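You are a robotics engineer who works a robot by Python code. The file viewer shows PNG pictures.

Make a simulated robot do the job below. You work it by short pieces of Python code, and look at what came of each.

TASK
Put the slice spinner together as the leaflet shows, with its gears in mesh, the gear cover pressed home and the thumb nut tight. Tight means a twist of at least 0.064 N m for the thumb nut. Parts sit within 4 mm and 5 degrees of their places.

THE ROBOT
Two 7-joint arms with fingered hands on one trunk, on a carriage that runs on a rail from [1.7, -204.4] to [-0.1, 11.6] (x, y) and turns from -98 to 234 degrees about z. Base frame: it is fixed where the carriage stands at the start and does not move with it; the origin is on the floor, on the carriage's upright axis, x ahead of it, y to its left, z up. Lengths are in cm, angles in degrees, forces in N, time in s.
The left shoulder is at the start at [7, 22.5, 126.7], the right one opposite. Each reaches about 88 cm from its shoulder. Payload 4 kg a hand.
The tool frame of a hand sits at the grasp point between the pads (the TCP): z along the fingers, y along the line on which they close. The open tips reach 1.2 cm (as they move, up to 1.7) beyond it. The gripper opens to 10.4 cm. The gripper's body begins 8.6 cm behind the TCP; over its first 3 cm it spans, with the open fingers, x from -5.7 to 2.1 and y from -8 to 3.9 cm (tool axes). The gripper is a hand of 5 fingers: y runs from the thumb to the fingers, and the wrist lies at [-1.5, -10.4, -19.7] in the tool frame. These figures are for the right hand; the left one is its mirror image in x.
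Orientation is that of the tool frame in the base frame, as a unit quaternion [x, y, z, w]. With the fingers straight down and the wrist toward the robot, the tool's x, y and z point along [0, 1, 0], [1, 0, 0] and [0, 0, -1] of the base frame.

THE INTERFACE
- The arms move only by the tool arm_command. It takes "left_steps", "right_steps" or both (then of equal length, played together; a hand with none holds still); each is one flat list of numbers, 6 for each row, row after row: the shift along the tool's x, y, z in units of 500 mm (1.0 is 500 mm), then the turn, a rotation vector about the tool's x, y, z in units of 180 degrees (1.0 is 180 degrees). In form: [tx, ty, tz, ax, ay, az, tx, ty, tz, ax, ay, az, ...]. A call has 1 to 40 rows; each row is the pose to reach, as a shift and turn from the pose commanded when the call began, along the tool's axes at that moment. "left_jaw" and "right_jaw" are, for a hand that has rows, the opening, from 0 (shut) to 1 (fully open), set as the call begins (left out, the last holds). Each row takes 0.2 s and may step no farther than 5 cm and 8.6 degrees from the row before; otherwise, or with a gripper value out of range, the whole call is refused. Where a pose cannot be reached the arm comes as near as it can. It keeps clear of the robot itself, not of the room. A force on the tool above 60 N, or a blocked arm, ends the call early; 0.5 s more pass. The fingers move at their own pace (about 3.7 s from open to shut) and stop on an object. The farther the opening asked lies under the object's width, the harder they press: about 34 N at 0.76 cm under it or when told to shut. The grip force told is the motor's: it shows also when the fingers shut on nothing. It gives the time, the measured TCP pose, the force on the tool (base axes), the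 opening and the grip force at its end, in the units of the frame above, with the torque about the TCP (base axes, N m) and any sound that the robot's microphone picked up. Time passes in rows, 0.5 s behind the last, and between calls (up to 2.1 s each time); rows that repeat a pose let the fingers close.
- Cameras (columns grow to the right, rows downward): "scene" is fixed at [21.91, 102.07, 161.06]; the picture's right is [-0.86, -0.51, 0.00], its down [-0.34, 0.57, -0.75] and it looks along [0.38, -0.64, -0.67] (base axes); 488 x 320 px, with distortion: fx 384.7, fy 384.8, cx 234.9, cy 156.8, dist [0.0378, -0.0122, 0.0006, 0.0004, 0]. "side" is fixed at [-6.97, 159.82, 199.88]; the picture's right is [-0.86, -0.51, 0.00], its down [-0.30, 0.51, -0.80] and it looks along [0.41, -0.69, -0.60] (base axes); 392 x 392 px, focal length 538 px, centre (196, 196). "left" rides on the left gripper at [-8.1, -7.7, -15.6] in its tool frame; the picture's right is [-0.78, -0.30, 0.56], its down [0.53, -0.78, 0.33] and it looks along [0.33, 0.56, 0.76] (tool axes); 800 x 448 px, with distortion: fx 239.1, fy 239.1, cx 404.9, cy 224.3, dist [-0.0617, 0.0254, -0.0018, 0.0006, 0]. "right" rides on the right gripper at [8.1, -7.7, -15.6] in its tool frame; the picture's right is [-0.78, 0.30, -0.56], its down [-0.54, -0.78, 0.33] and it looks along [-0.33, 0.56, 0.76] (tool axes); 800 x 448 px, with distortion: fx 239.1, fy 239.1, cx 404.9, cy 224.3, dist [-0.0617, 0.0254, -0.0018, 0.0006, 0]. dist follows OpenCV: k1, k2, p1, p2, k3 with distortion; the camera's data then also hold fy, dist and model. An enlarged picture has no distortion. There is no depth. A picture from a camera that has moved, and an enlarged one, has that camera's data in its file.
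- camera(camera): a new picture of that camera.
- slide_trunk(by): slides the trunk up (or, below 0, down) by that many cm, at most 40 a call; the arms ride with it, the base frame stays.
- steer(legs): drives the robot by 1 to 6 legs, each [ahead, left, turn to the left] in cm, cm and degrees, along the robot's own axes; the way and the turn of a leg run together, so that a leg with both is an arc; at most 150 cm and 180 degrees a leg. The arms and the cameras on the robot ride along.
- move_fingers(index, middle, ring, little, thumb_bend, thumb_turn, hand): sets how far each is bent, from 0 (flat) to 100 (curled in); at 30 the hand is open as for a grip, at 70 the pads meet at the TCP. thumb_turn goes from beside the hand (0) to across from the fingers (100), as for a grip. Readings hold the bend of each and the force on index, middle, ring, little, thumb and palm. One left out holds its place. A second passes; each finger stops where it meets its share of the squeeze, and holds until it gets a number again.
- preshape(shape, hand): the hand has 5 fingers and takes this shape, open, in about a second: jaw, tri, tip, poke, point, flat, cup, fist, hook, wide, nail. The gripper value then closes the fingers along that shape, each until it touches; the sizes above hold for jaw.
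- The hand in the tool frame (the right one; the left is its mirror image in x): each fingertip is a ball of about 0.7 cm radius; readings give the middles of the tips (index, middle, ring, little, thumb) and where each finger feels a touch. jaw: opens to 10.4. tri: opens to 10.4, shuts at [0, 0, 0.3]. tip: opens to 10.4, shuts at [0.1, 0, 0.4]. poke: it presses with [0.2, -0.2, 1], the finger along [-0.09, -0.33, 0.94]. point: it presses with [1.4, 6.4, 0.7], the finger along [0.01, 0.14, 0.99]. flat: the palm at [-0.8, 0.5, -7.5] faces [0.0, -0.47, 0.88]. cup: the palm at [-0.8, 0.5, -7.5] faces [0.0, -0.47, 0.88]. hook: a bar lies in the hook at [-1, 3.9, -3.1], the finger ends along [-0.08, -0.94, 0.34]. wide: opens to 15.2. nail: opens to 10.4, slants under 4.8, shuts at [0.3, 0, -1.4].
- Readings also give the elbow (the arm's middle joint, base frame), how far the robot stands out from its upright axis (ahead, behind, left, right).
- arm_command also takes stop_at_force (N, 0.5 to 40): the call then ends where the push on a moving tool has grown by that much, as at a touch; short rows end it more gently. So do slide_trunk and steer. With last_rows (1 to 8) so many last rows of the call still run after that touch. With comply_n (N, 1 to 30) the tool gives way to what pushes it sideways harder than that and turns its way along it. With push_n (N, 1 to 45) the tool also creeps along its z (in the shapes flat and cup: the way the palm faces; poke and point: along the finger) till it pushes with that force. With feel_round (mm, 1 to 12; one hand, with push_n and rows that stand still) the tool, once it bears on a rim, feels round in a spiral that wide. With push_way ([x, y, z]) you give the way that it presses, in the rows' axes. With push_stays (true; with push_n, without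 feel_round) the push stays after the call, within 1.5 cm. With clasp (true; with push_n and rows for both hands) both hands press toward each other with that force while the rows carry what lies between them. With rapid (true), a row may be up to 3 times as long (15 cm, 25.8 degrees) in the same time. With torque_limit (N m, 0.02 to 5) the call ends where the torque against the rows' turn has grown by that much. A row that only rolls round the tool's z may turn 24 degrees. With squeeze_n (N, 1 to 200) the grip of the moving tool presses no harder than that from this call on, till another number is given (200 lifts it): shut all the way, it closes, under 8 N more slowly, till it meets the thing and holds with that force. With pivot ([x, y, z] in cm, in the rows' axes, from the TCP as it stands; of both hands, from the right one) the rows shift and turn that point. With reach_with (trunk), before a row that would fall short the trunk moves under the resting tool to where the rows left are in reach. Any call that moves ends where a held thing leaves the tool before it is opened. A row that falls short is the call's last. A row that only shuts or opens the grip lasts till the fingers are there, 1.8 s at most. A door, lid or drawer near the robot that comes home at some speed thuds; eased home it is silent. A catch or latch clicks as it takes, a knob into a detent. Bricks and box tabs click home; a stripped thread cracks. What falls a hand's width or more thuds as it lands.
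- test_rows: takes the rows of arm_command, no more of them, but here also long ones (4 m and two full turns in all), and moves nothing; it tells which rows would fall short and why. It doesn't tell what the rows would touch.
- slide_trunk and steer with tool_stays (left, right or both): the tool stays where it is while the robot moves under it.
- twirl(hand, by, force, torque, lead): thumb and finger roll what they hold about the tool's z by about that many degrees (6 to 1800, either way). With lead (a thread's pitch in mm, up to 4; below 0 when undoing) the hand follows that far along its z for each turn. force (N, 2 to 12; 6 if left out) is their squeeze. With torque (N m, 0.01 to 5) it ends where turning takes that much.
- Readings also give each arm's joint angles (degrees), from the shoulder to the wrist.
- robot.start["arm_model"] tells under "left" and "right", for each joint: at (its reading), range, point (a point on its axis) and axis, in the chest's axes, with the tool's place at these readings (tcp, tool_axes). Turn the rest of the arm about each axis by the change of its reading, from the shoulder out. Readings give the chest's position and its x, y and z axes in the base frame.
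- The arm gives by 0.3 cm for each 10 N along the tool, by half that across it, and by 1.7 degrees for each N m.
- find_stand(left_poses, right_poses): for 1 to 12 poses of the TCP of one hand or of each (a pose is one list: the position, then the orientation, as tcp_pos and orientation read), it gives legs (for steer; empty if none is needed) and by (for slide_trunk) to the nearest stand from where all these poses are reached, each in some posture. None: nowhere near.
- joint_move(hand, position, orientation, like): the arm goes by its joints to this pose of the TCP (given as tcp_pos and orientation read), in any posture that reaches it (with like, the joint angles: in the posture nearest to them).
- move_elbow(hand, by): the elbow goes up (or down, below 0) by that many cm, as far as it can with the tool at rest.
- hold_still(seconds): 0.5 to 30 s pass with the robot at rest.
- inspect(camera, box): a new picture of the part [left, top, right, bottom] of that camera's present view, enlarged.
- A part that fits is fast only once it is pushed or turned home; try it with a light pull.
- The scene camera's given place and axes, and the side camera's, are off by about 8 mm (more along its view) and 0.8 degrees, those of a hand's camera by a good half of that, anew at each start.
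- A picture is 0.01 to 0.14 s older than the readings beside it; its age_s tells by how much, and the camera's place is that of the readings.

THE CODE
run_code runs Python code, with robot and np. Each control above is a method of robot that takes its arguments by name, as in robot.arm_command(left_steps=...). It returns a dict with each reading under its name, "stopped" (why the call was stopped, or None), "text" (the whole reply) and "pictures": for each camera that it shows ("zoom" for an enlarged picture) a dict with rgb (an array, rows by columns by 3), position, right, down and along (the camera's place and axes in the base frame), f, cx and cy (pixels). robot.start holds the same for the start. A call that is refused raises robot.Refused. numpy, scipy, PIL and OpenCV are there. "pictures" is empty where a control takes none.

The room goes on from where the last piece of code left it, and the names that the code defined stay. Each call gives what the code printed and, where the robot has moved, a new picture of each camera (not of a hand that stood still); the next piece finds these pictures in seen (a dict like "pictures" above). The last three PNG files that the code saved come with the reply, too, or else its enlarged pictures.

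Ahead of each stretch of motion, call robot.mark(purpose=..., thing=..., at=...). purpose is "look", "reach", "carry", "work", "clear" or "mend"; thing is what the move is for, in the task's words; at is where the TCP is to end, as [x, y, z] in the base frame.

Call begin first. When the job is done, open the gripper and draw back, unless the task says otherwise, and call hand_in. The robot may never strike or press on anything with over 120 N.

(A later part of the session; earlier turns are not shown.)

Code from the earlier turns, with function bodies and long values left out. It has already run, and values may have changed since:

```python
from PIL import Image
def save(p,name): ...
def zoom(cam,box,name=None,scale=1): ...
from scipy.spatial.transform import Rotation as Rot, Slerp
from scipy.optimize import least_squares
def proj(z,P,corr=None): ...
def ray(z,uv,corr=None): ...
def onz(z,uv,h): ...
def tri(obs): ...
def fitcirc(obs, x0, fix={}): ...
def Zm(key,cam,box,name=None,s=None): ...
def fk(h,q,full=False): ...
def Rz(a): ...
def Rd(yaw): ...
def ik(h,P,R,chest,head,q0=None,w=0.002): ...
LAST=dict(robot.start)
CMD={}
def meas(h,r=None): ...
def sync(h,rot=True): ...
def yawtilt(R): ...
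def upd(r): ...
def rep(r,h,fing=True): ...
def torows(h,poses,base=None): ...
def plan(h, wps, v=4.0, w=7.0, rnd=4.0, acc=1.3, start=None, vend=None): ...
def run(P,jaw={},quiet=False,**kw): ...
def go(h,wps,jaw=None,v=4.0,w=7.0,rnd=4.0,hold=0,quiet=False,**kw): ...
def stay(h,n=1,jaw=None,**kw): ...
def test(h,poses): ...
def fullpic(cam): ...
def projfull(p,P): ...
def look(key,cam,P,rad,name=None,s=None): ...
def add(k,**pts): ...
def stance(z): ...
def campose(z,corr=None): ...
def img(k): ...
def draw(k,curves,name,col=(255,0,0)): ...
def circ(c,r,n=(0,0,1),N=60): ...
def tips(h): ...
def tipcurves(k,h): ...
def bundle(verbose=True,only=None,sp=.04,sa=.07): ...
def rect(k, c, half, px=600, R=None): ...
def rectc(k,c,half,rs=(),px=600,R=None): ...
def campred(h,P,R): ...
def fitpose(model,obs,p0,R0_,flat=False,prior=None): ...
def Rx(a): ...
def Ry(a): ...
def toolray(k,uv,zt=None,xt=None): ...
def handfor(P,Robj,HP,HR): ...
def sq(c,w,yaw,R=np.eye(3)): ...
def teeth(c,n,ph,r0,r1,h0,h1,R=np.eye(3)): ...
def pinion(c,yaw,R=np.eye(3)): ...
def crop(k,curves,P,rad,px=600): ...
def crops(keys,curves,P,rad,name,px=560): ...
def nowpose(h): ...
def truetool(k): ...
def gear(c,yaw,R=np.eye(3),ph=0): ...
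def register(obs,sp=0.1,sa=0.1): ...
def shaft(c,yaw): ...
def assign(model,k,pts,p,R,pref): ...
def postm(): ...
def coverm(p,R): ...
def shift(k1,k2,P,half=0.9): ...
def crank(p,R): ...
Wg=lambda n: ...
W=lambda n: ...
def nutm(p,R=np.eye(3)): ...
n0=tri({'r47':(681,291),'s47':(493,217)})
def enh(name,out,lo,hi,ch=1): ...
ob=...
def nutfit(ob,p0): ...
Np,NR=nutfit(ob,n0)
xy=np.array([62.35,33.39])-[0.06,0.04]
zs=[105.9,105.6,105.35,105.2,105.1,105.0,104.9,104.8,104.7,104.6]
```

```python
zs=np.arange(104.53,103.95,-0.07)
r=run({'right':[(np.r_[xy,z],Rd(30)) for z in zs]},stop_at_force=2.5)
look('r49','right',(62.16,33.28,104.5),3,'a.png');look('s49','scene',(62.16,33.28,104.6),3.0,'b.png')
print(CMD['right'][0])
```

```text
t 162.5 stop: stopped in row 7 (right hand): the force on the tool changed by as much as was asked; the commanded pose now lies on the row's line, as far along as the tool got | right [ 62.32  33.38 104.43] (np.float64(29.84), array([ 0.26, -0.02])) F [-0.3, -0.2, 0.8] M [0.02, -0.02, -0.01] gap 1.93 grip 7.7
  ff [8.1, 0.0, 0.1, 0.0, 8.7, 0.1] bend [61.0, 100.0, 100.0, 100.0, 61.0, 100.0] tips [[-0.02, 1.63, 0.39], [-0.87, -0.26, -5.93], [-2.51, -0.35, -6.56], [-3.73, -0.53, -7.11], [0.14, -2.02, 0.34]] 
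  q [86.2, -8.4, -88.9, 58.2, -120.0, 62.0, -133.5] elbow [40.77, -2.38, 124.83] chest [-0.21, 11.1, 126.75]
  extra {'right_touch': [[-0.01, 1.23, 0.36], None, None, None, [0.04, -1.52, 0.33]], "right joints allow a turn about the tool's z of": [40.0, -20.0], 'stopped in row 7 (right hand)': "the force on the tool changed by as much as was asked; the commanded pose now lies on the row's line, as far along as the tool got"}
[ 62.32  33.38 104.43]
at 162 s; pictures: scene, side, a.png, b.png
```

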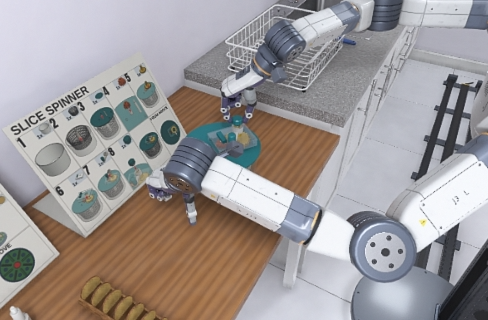

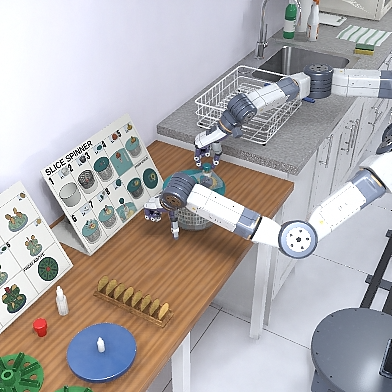

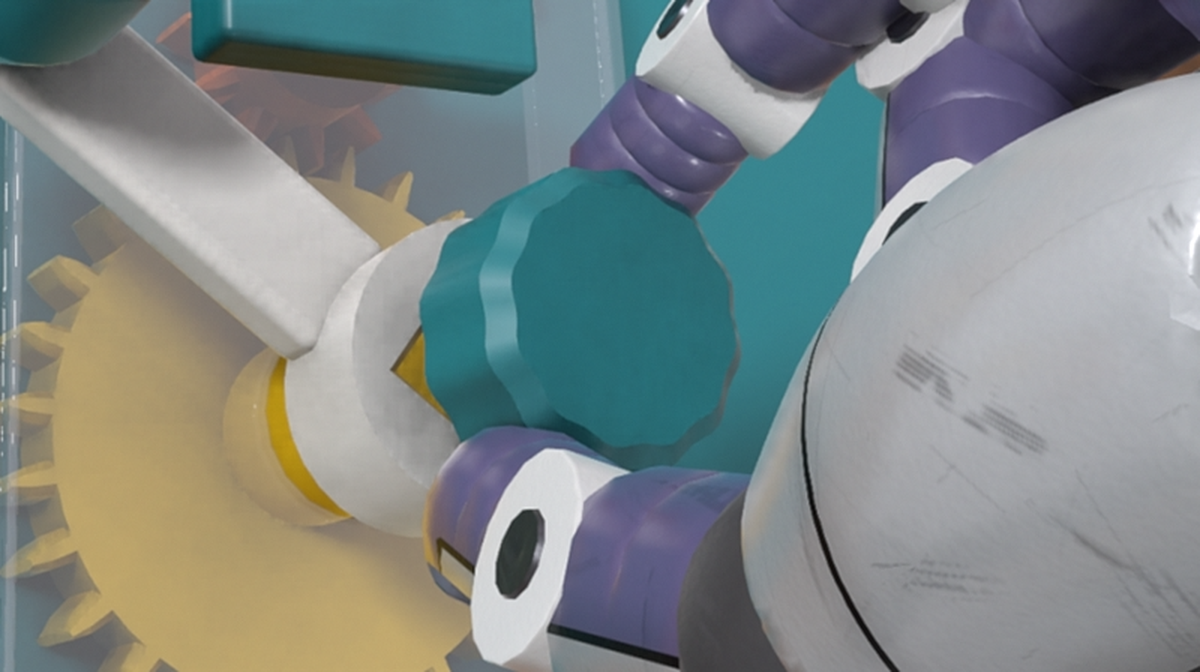

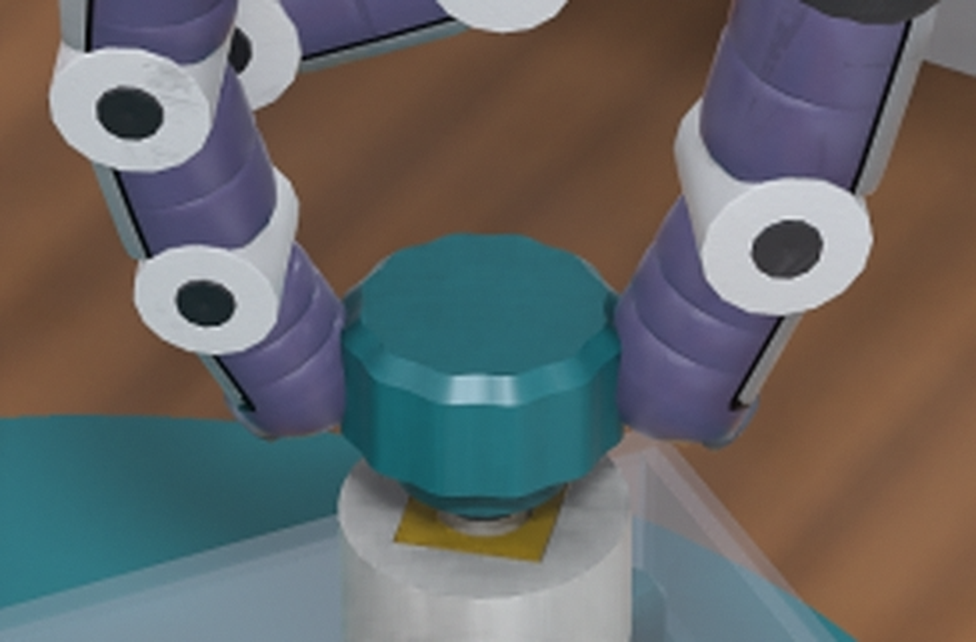

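```python
look('s50','scene',(57,33,112),20,'a.png');look('l50','left',(62,35,98),16,'b.png')
for yaw in(-50,-57,-65):
    P=plan('left',[((63,55,102),Rd(-25+(yaw+25)*.35)),((66.3,44.2,102),Rd(yaw)),((66.3,44.2,98.9),Rd(yaw))],v=3,rnd=3,acc=0.9)
    print(yaw,len(P));test('left',P)
print(LAST['left_joint angles'],[ (j['range']) for j in robot.start['arm_model']['left']['joints']] if 'joints' in robot.start['arm_model']['left'] else robot.start['arm_model']['left'].keys())
print(LAST['left_fingertips'],CMD['left'][0],meas('left')[0])
```

```text
-50 11
every row is in reach
left fingertips at the last pose, as now bent (base frame): [[69.1, 39.4, 98.6], [70.5, 40.5, 98.6], [67.8, 46.3, 104.6], [68.7, 47.1, 105.2], [62.8, 48.3, 98.7]]
-57 11
every row is in reach
left fingertips at the last pose, as now bent (base frame): [[68.5, 39.1, 98.6], [70.1, 40.1, 98.6], [68.1, 46.1, 104.6], [69.0, 46.8, 105.2], [63.4, 48.7, 98.7]]
-65 11
every row is in reach
left fingertips at the last pose, as now bent (base frame): [[67.8, 38.8, 98.6], [69.5, 39.6, 98.6], [68.3, 45.8, 104.6], [69.4, 46.4, 105.2], [64.0, 49.1, 98.7]]
[42.0, 44.8, -11.1, 68.2, 64.0, -78.1, -34.7] dict_keys(['at', 'range', 'point', 'axis', 'slides', 'tcp', 'tool_axes'])
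[[-0.92, 5.36, 0.39], [0.87, 5.42, 0.34], [2.52, -0.71, -5.62], [3.66, -0.85, -6.23], [0.01, -5.55, 0.33]] [61. 60. 99.] [61.07 59.85 98.99]
at 162 s; pictures: scene, side, a.png, b.png
```

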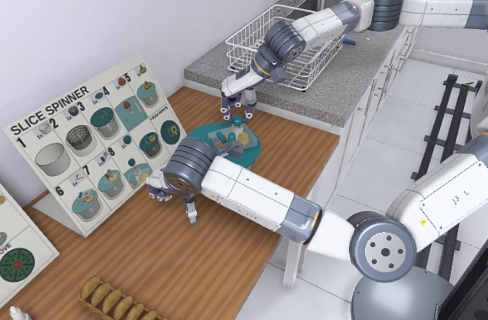

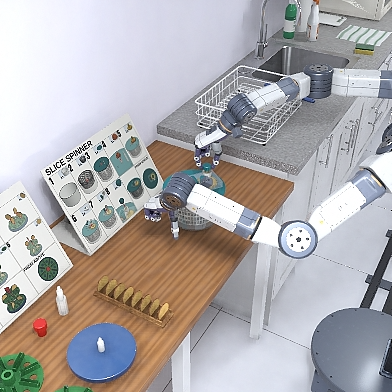

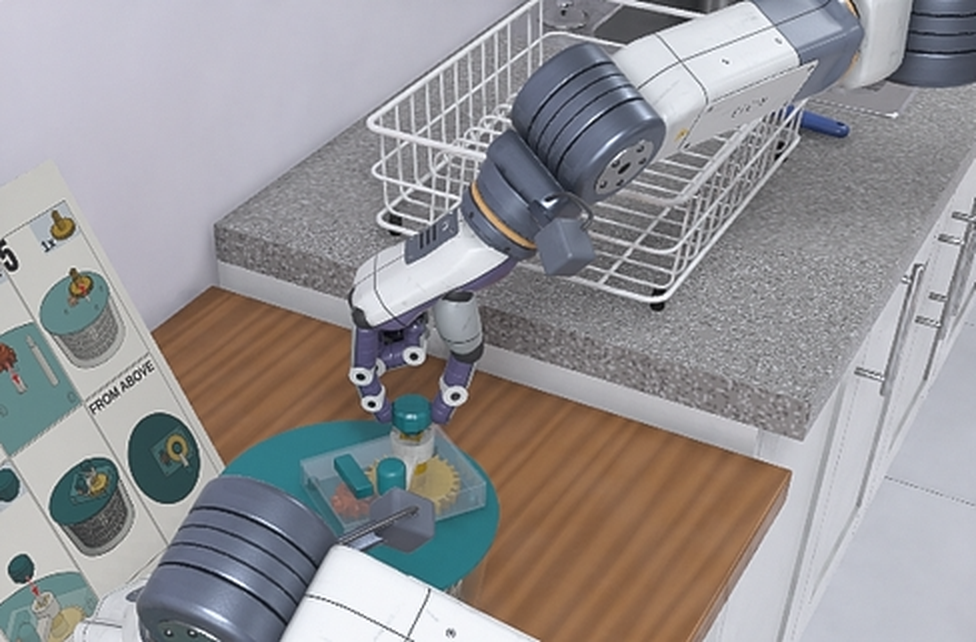

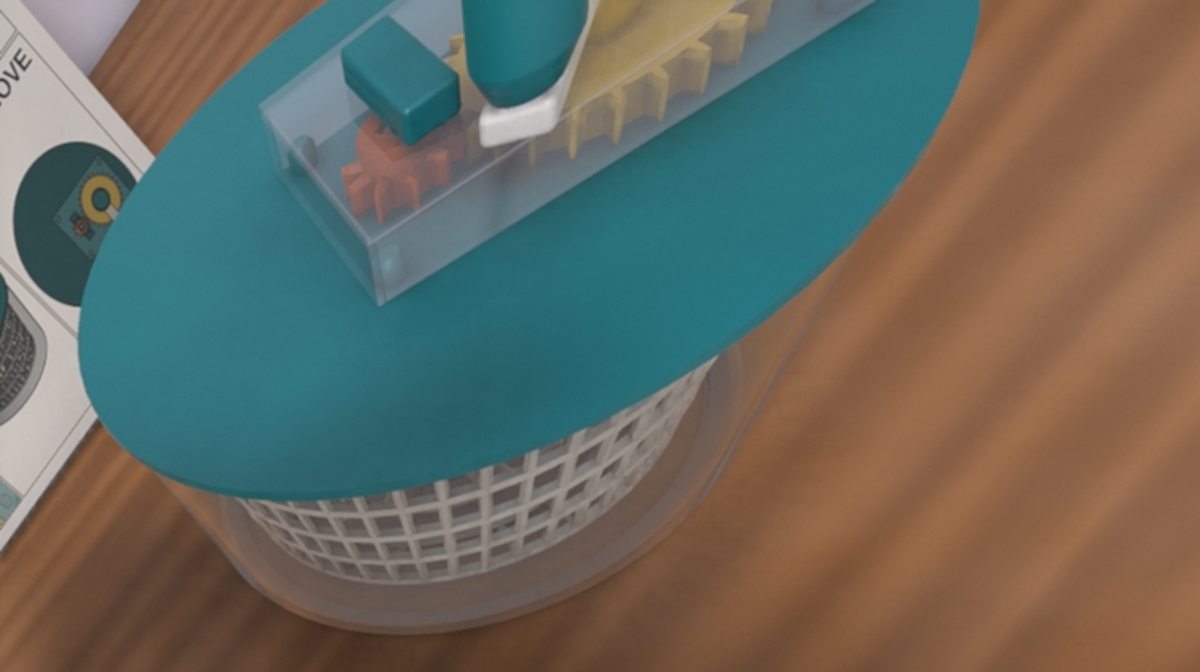

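```python
b=onz('l50',np.array([(410,633),(600,580),(270,600)]),85.9);print('bowl base r',np.linalg.norm(b[:,:2]-[64.68,37.1],axis=1))
LT=np.array([66.4,44.0])
P=plan('left',[((62.5,54,101),Rd(-40)),((*LT,101),Rd(-63)),((*LT,98.9),Rd(-63))],v=1.8,rnd=3,acc=0.7)
print(len(P))
robot.mark(purpose='reach',thing='lid of the slice spinner',at=[*LT,98.5])
run({'left':P},{'left':0.08},stop_at_force=None) if False else run({'left':P},{'left':0.08})
look('l51','left',(62.16,33.28,103.5),3,'a.png');look('s51','scene',(60,38,108),18,'b.png');look('r51','right',(64,40,100),9,'c.png')
```

```text
bowl base r [8.33 8.38 8.61]
14
t 165.6 stop: None | left [66.36 43.81 99.22] (np.float64(-62.93), array([0., 0.])) F [-0.7, 0.4, 0.1] M [0.0, -0.02, 0.01] gap 0.7 grip 0.1
  ff [0.0, 0.0, 0.0, 0.0, 0.1, 0.1] bend [66.0, 67.0, 95.0, 96.0, 67.0, 100.0] tips [[-0.94, 1.1, 0.34], [0.91, 1.11, 0.43], [2.52, -0.71, -5.62], [3.66, -0.85, -6.23], [-0.03, -1.24, 0.29]] 
  q [58.4, 27.8, -23.1, 51.4, 69.0, -88.4, -63.2] elbow [31.67, 50.31, 112.29] chest [-0.21, 11.11, 126.75]
  extra {'right_touch': [[0.04, 1.25, 0.46], None, None, None, [-0.05, -1.48, 0.29]], "left joints allow a turn about the tool's z of": [20.0, -110.0]}
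at 166 s; pictures: scene, left, side, a.png, b.png, c.png
```

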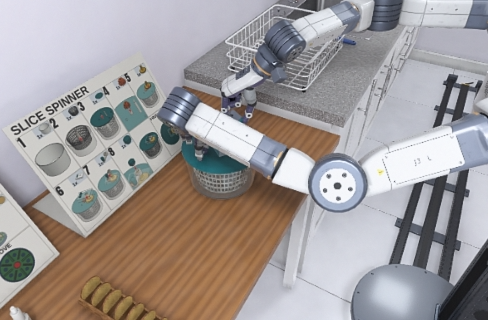

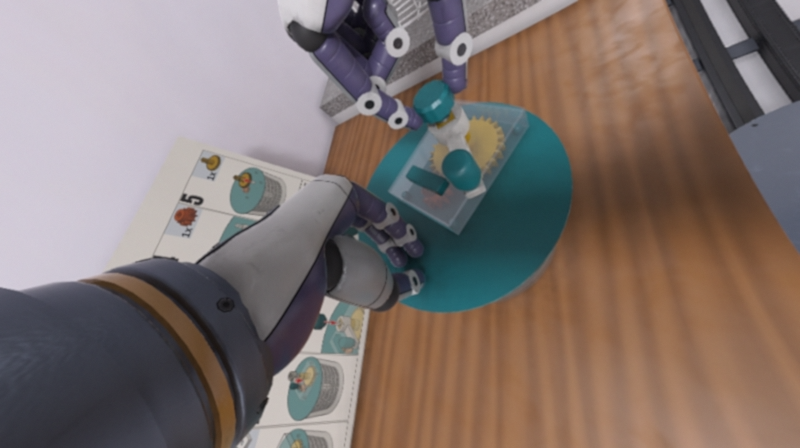

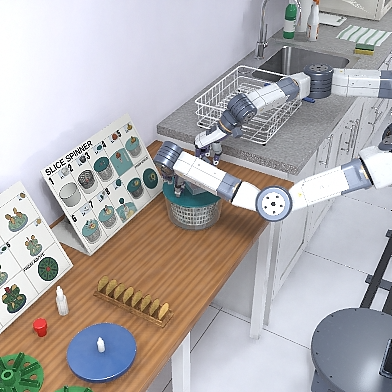

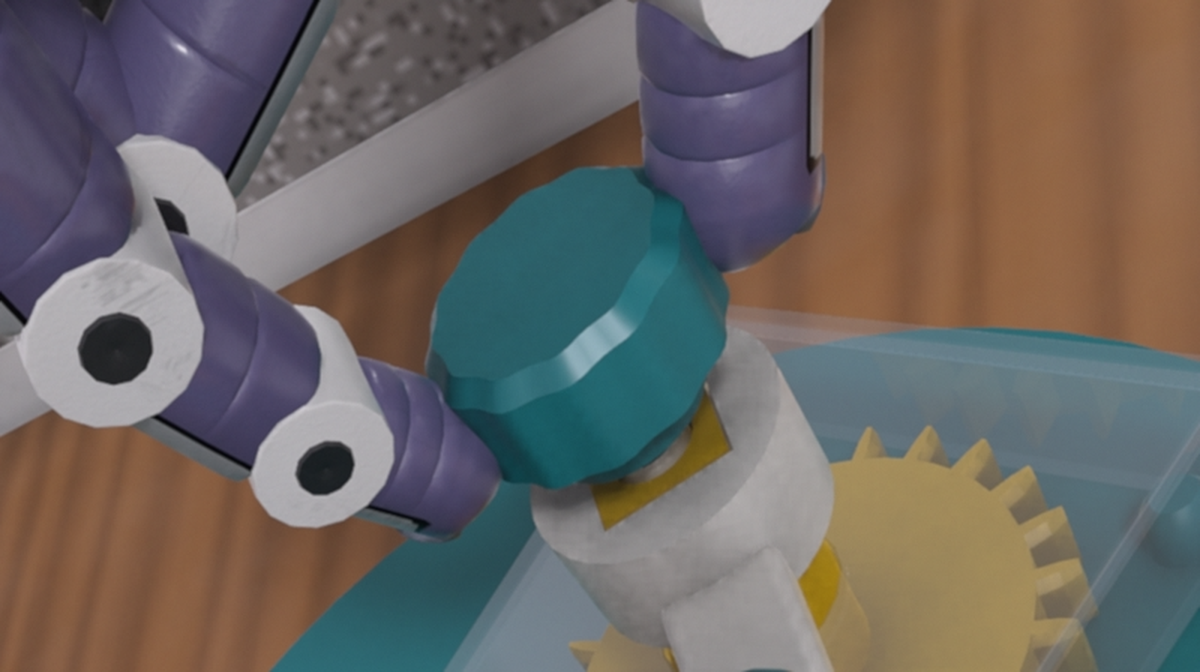

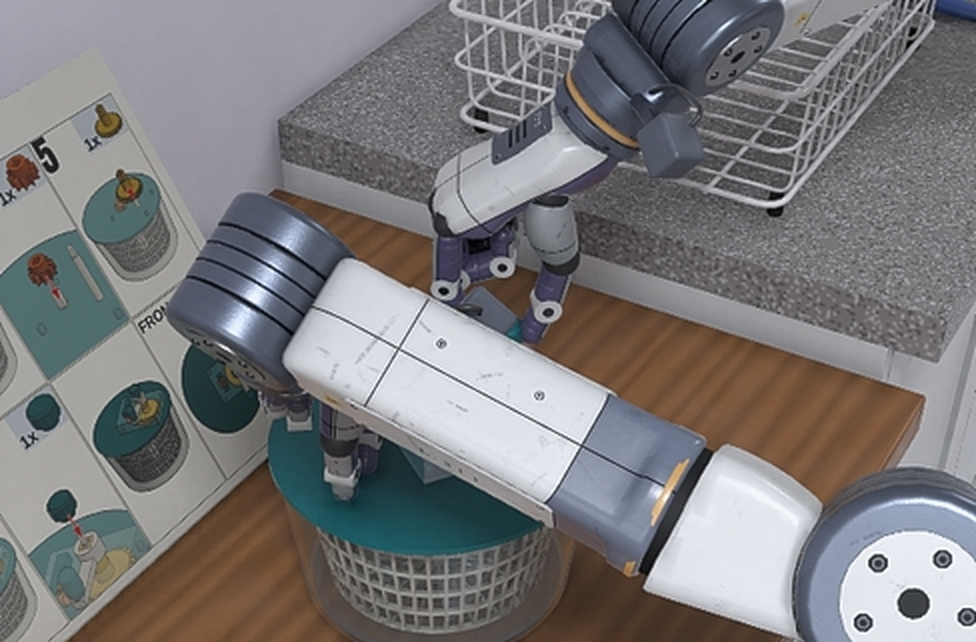

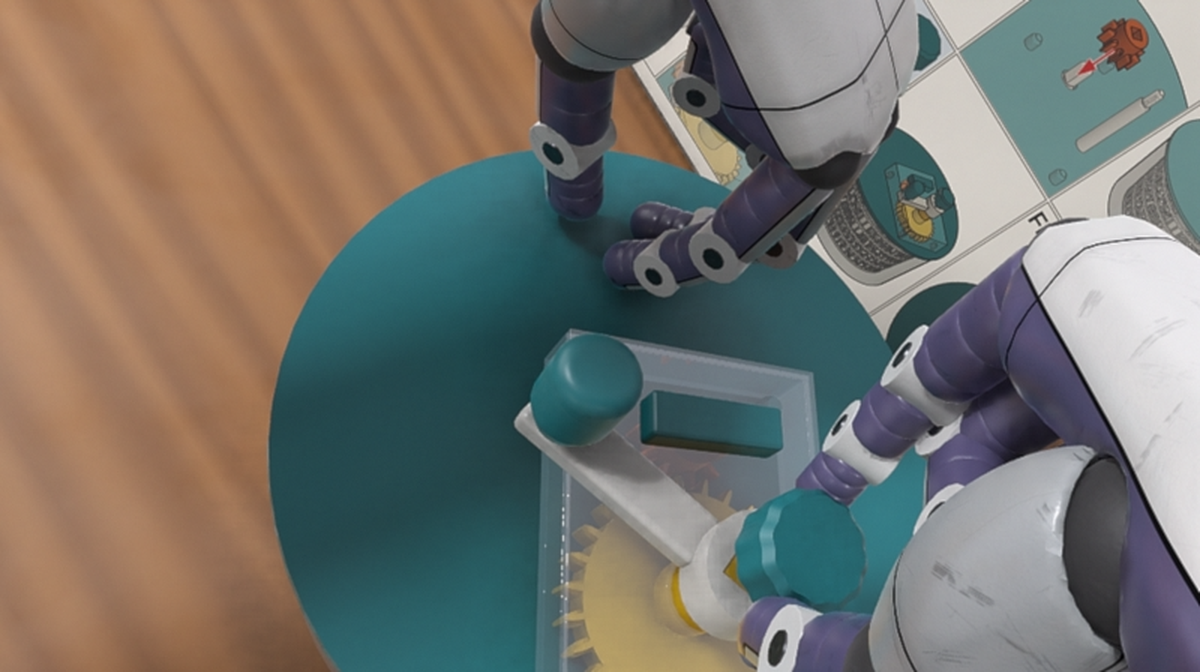

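```python
robot.mark(purpose='work',thing='hold the lid down',at=[*LT,98.4])
r=stay('left',6,push_n=8,push_stays=True)
rep(r,'right',fing=False)
look('l52','left',(62.16,33.28,103.5),3,'a.png');look('r52','right',(64,38,101),8,'c.png')
```

```text
t 167.4 stop: None | left [66.41 43.92 98.64] (np.float64(-62.82), array([0.11, 0.03])) F [-1.1, 1.1, 7.8] M [-0.02, 0.05, 0.01] gap 0.7 grip 0.0
  ff [2.6, 0.0, 0.1, 0.0, 5.2, 0.0] bend [66.0, 67.0, 95.0, 96.0, 67.0, 100.0] tips [[-0.94, 1.1, 0.34], [0.91, 1.11, 0.43], [2.52, -0.71, -5.62], [3.66, -0.85, -6.23], [-0.03, -1.24, 0.29]] 
  q [58.1, 27.7, -23.0, 51.1, 68.8, -87.8, -63.6] elbow [31.88, 50.42, 112.22] chest [-0.26, 10.95, 126.79]
  extra {'left_mean force': [-0.64, 0.77, 5.98], 'left_still pressing with': 8, 'left_touch': [[-0.72, 1.35, 1.24], None, None, None, [-0.33, -1.6, 1.25]], 'right_mean force': [1.13, 1.63, 0.71], 'right_touch': [[0.02, 1.28, 0.4], None, None, None, [-0.08, -1.42, 0.29]], "left joints allow a turn about the tool's z of": [20.0, -110.0]}
t 167.4 stop: None | right [ 62.27  33.41 104.45] (np.float64(29.74), array([ 0.1 , -0.06])) F [1.7, 1.8, 0.4] M [0.02, -0.01, 0.02] gap 1.86 grip 8.2
  extra {'left_mean force': [-0.64, 0.77, 5.98], 'left_still pressing with': 8, 'left_touch': [[-0.72, 1.35, 1.24], None, None, None, [-0.33, -1.6, 1.25]], 'right_mean force': [1.13, 1.63, 0.71], 'right_touch': [[0.02, 1.28, 0.4], None, None, None, [-0.08, -1.42, 0.29]], "left joints allow a turn about the tool's z of": [20.0, -110.0]}
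at 167 s; pictures: scene, left, side, a.png, c.png
```

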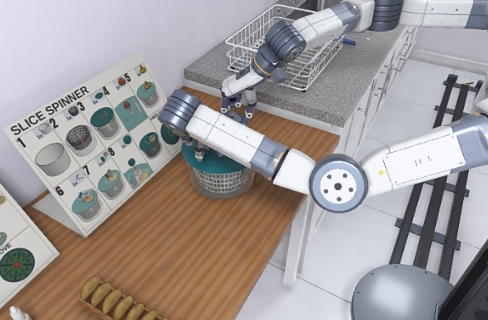

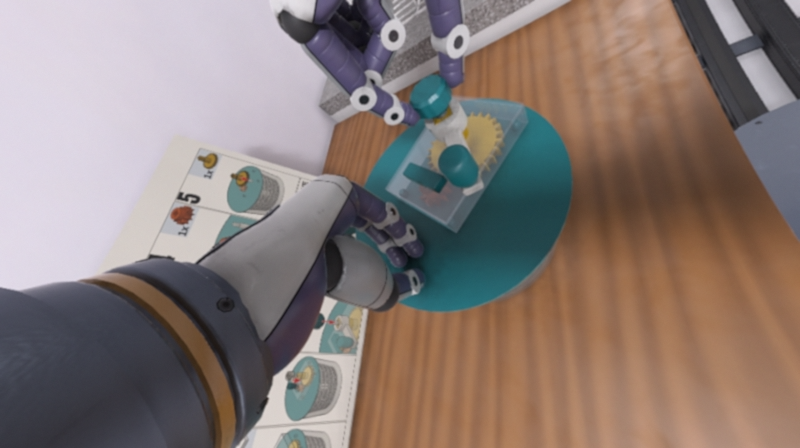

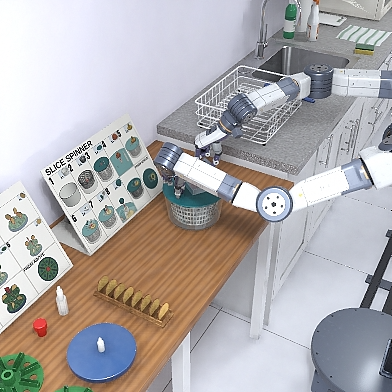

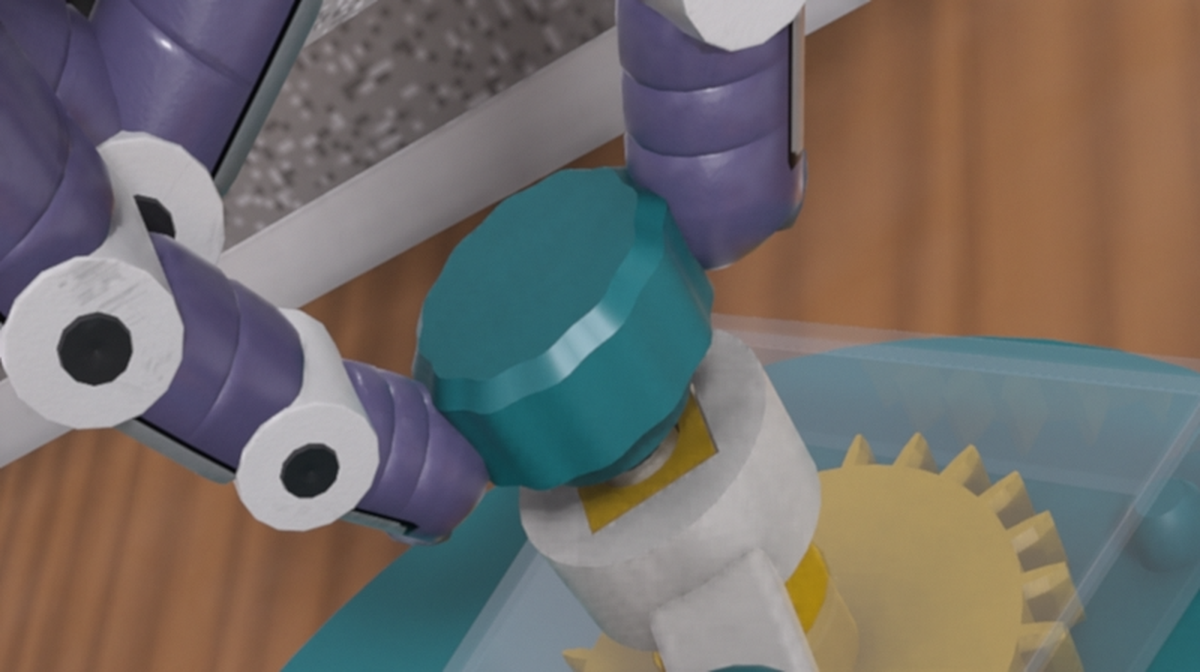

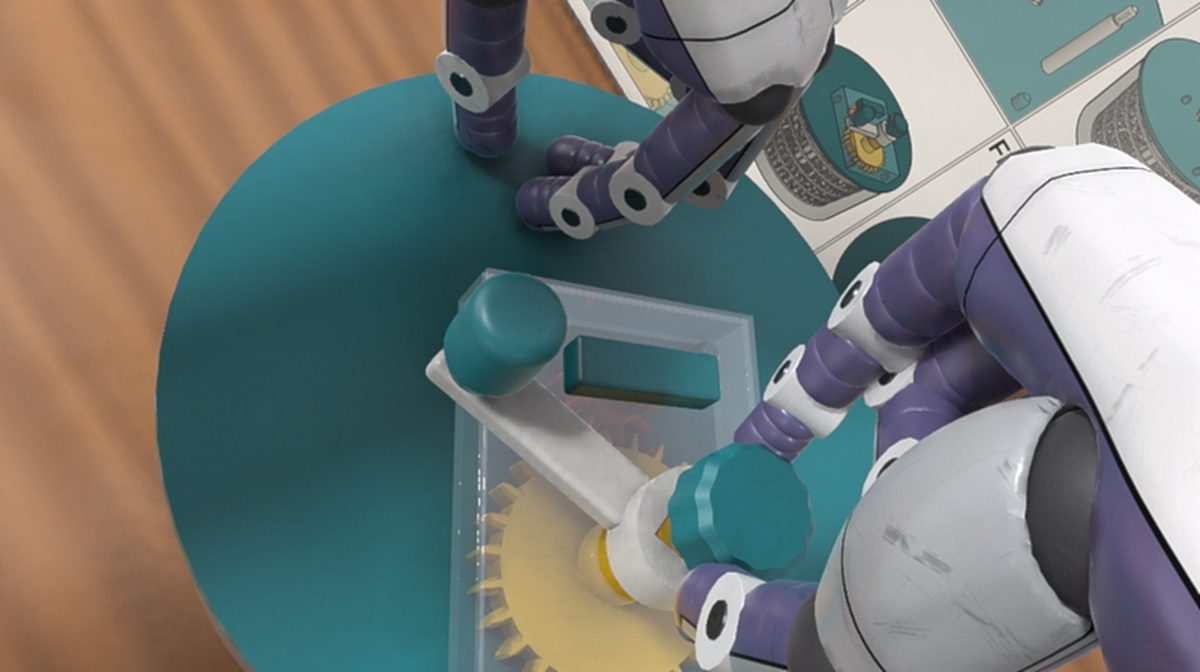

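```python
robot.mark(purpose='work',thing='thumb nut',at=[62.3,33.4,104.0])
r=upd(robot.twirl(hand='right',by=360,force=7,torque=0.09,lead=1.0))
rep(r,'right');rep(r,'left',fing=False)
look('l53','left',(62.16,33.28,103.5),3,'a.png');look('r53','right',(62.16,33.28,104.5),3,'b.png')
```

```text
t 185.9 stop: None | right [ 62.24  33.35 104.4 ] (np.float64(29.74), array([ 0.26, -0.02])) F [0.6, 0.3, -0.1] M [-0.01, 0.01, 0.02] gap 2.67 grip 0.0
  ff [0.1, 0.0, 0.0, 0.0, 0.0, 0.0] bend [59.0, 95.0, 98.0, 99.0, 61.0, 100.0] tips [[0.83, 1.97, 0.48], [-0.82, -0.29, -5.1], [-2.48, -0.48, -6.02], [-3.63, -0.52, -6.49], [-0.8, -2.13, 0.24]] 
  q [86.1, -8.5, -89.0, 58.1, -120.1, 61.9, -133.5] elbow [40.66, -2.59, 124.76] chest [-0.28, 10.91, 126.79]
  extra {'left_still pressing with': 8, 'left_touch': [None, None, None, None, [-0.26, -1.52, 1.19]], 'fingers rolled': 361.0, 'strokes': 9}
t 185.9 stop: None | left [66.42 43.89 98.63] (np.float64(-62.82), array([0.08, 0.14])) F [-0.6, 0.5, 7.2] M [0.1, 0.1, 0.0] gap 0.8 grip 0.0
  extra {'left_still pressing with': 8, 'left_touch': [None, None, None, None, [-0.26, -1.52, 1.19]], 'fingers rolled': 361.0, 'strokes': 9}
at 186 s; pictures: scene, right, side, a.png, b.png
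```

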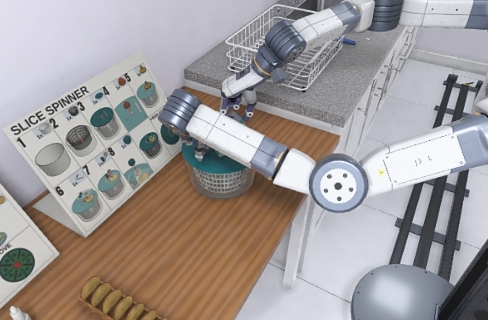

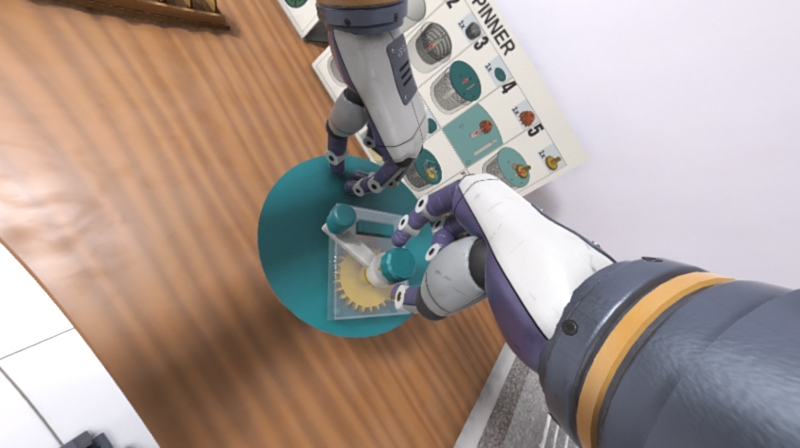

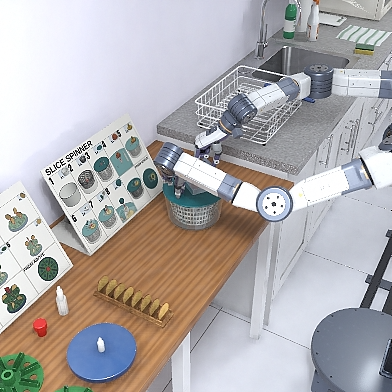

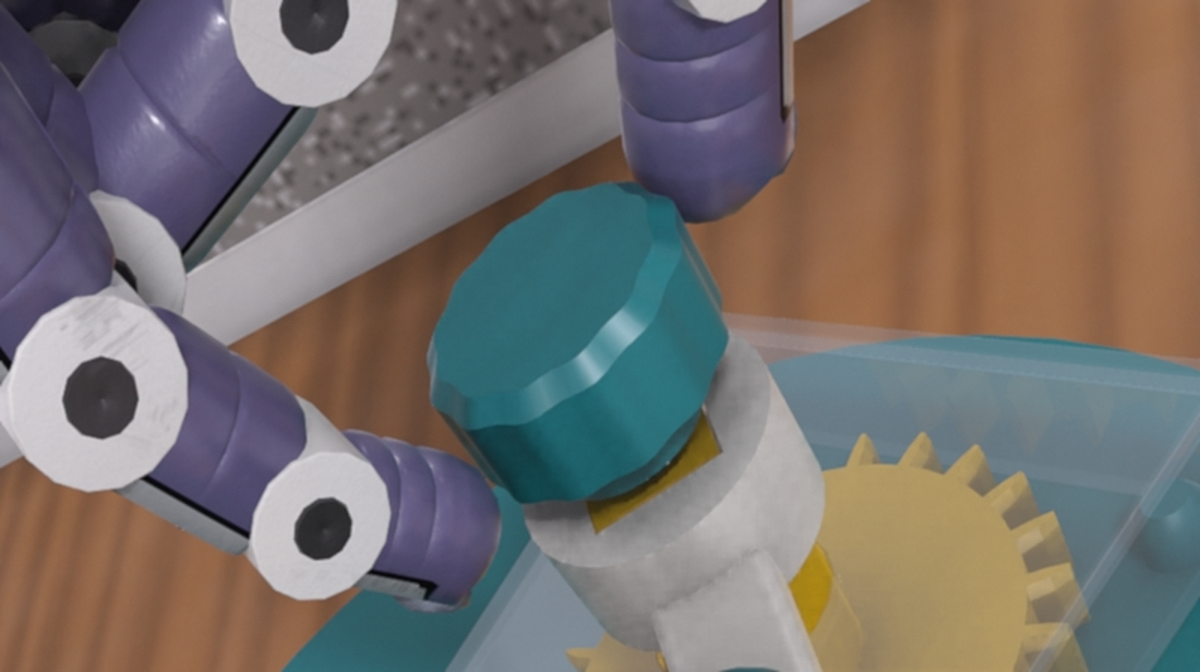

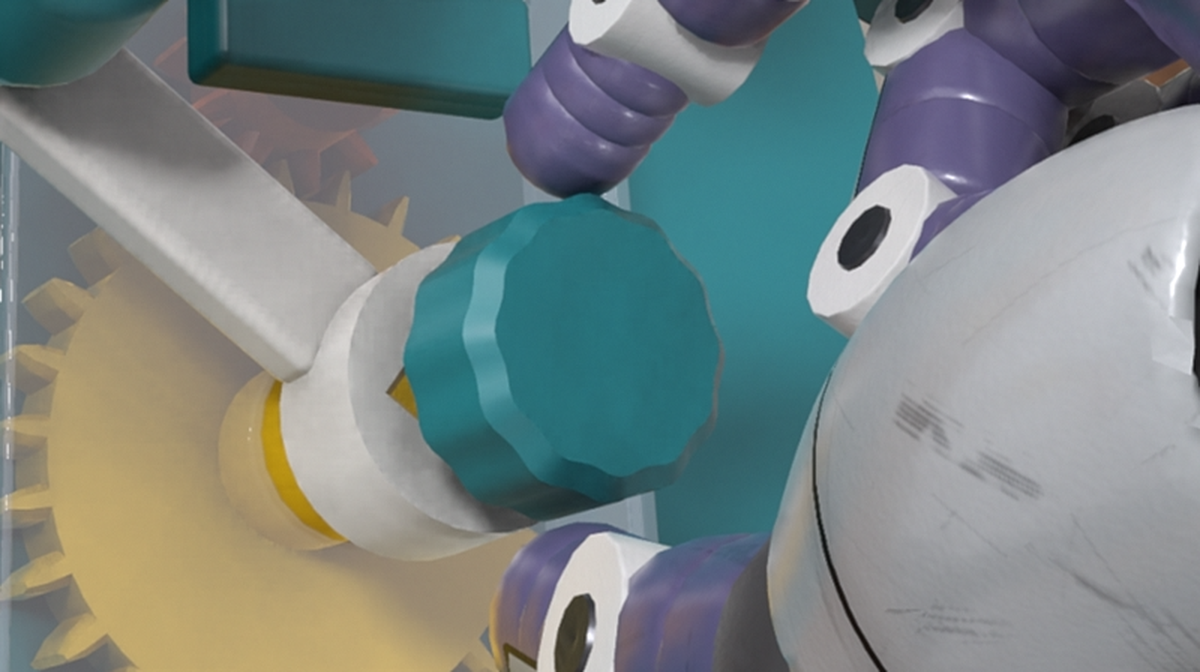

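```python
print('px per cm down',proj('l53',(62.16,33.28,103.5))-proj('l53',(62.16,33.28,104.5)))
r=upd(robot.twirl(hand='right',by=900,force=8,torque=0.09,lead=2.0))
rep(r,'right');rep(r,'left',fing=False);print(r['text'][:600])
look('l54','left',(62.16,33.28,103.5),3,'a.png');look('r54','right',(62.16,33.28,104.5),3,'b.png')
```

```text
px per cm down [47.46 74.95]
t 241.0 stop: it turns too hard, or the strokes slip, at about 0.04 N m | right [ 62.39  33.41 103.91] (np.float64(29.74), array([ 0.1 , -0.06])) F [-0.2, 0.2, 0.0] M [0.0, 0.0, 0.01] gap 2.69 grip 0.0
  ff [0.0, 0.0, 0.1, 0.2, 0.0, 0.1] bend [59.0, 95.0, 98.0, 99.0, 64.0, 100.0] tips [[0.83, 2.03, 0.37], [-0.85, -0.36, -5.15], [-2.47, -0.63, -5.95], [-3.64, -0.73, -6.61], [-0.76, -2.22, 0.4]] 
  q [85.6, -8.8, -89.3, 57.3, -120.3, 61.3, -133.7] elbow [40.65, -2.37, 124.32] chest [-0.14, 11.01, 126.82]
  extra {'left_mean force': [-0.09, 0.48, 7.87], 'left_still pressing with': 8, 'left_touch': [None, None, None, None, [-0.29, -1.5, 1.33]], 'right_mean force': [-1.53, -0.97, 0.25], 'fingers rolled': 889.0, 'strokes': 26}
t 241.0 stop: it turns too hard, or the strokes slip, at about 0.04 N m | left [66.51 43.86 98.65] (np.float64(-62.93), array([0.33, 0.08])) F [0.1, -0.2, 10.0] M [0.13, 0.08, -0.04] gap 0.65 grip 0.0
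  extra {'left_mean force': [-0.09, 0.48, 7.87], 'left_still pressing with': 8, 'left_touch': [None, None, None, None, [-0.29, -1.5, 1.33]], 'right_mean force': [-1.53, -0.97, 0.25], 'fingers rolled': 889.0, 'strokes': 26}
time_s: 241.0
left_tcp_pos: [66.51, 43.86, 98.65]
left_orientation: [0.972, 0.234, 0.003, 0.0]
left_ft_force: [0.1, -0.2, 10.0]
left_mean force: [-0.09, 0.48, 7.87]
left_still pressing with: 8
left_moment: [0.13, 0.08, -0.04]
left_finger_gap: 0.65
left_grip_force: 0.0
left_shape: tri
left_bend: [68.0, 67.0, 95.0, 96.0, 69.0, 100.0]
left_finger forces: [0.0, 0.0, 0.0, 0.0, 9.3, 0.0]
left_fingertips: [[-0.79, 1.18, 0.28], [0.96, 1.16, 0.35], [2.43, -0.69, -5.58], [3.57, -0.77, -6.2], [0.03, -1.26, 0.41]]
left_touch: [-, -, -, -, [-0.29, -1.5, 1.33]]
left_joint angles: [58.1, 27.6, -22.9, 51.0, 6
at 241 s; pictures: scene, right, side, a.png, b.png
```

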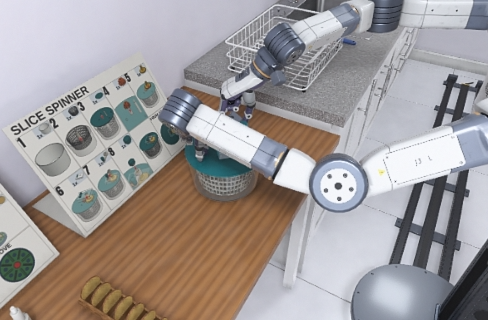

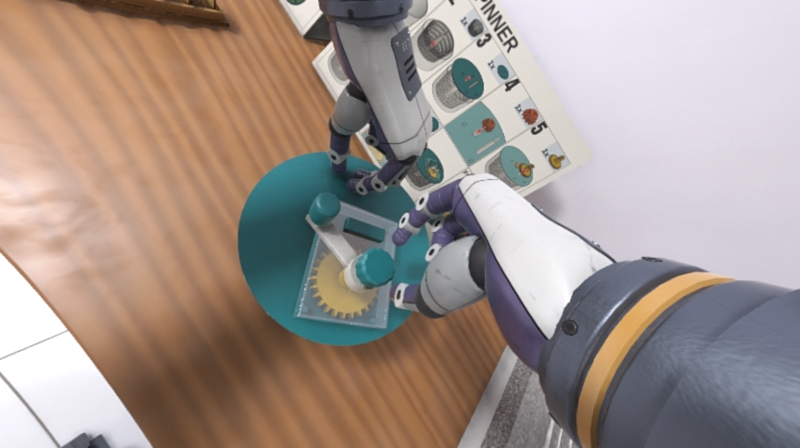

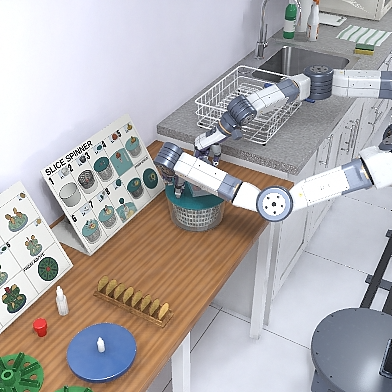

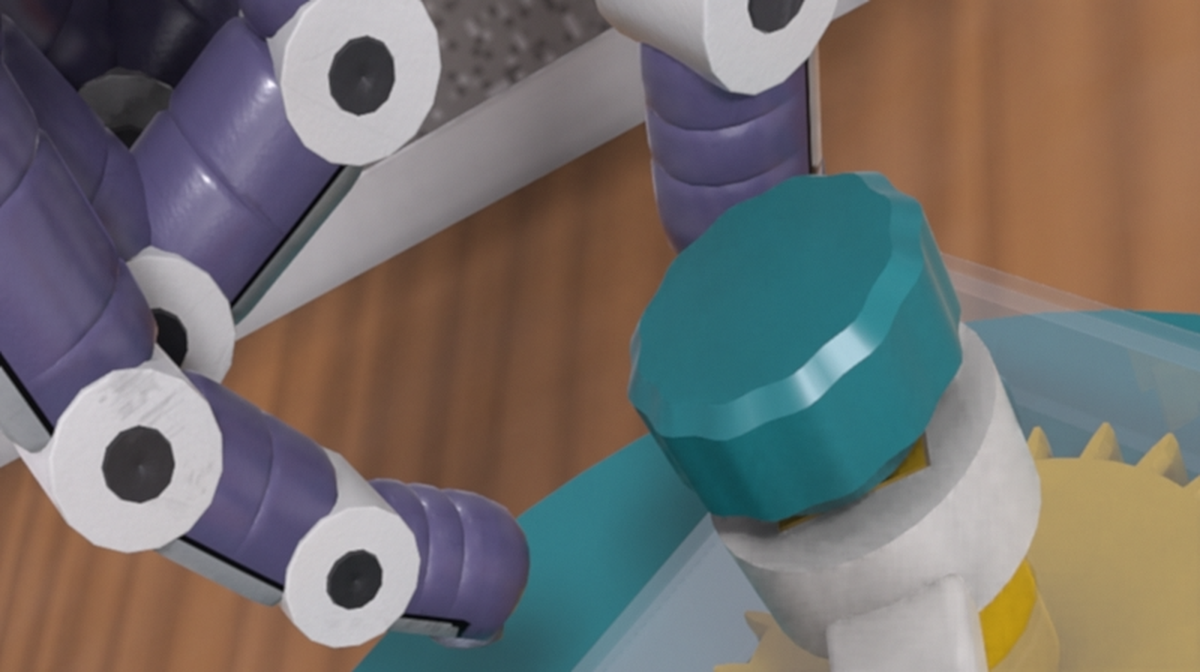

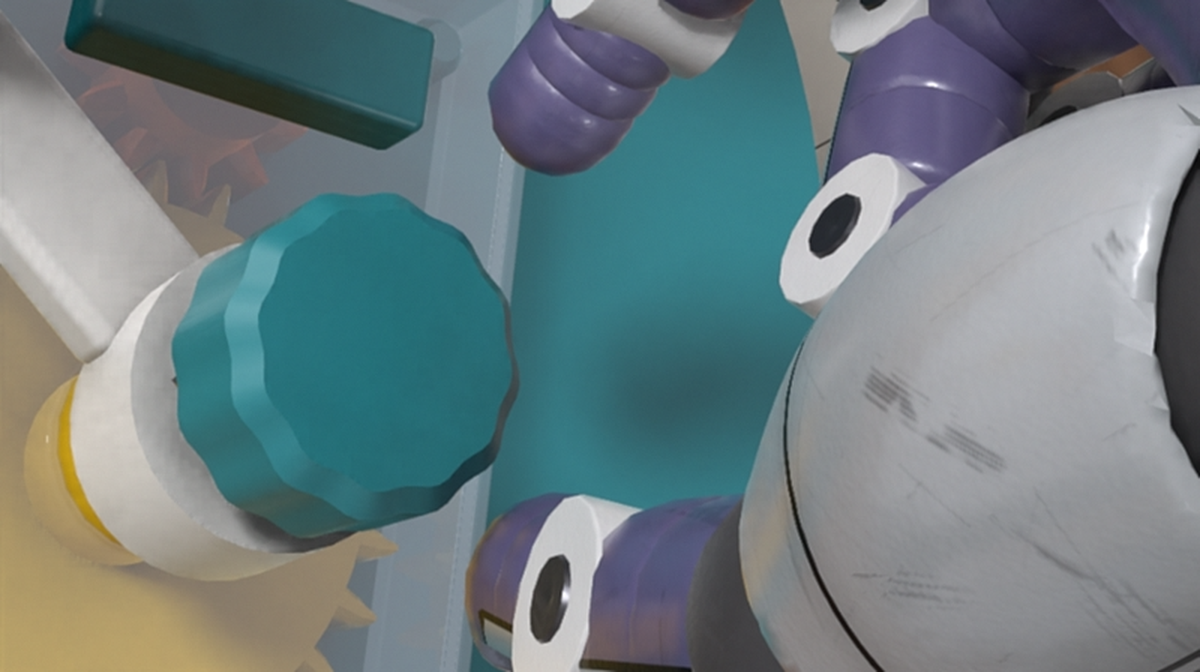

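```python
look('r55','right',(62,36,99),10,'a.png');look('l55','left',(62,36,99),10,'b.png');look('s55','scene',(63.5,37.5,93),15,'c.png')
n1=tri({'r54':(385,355),'l54':(767,291)});print('nut top',n1, 'before',tri({'r53':(607,338),'l53':(545,290)}))
```

```text
nut top [ 60.08  34.26 104.3 ] before [ 62.21  33.17 104.42]
at 241 s; pictures: a.png, b.png, c.png
```

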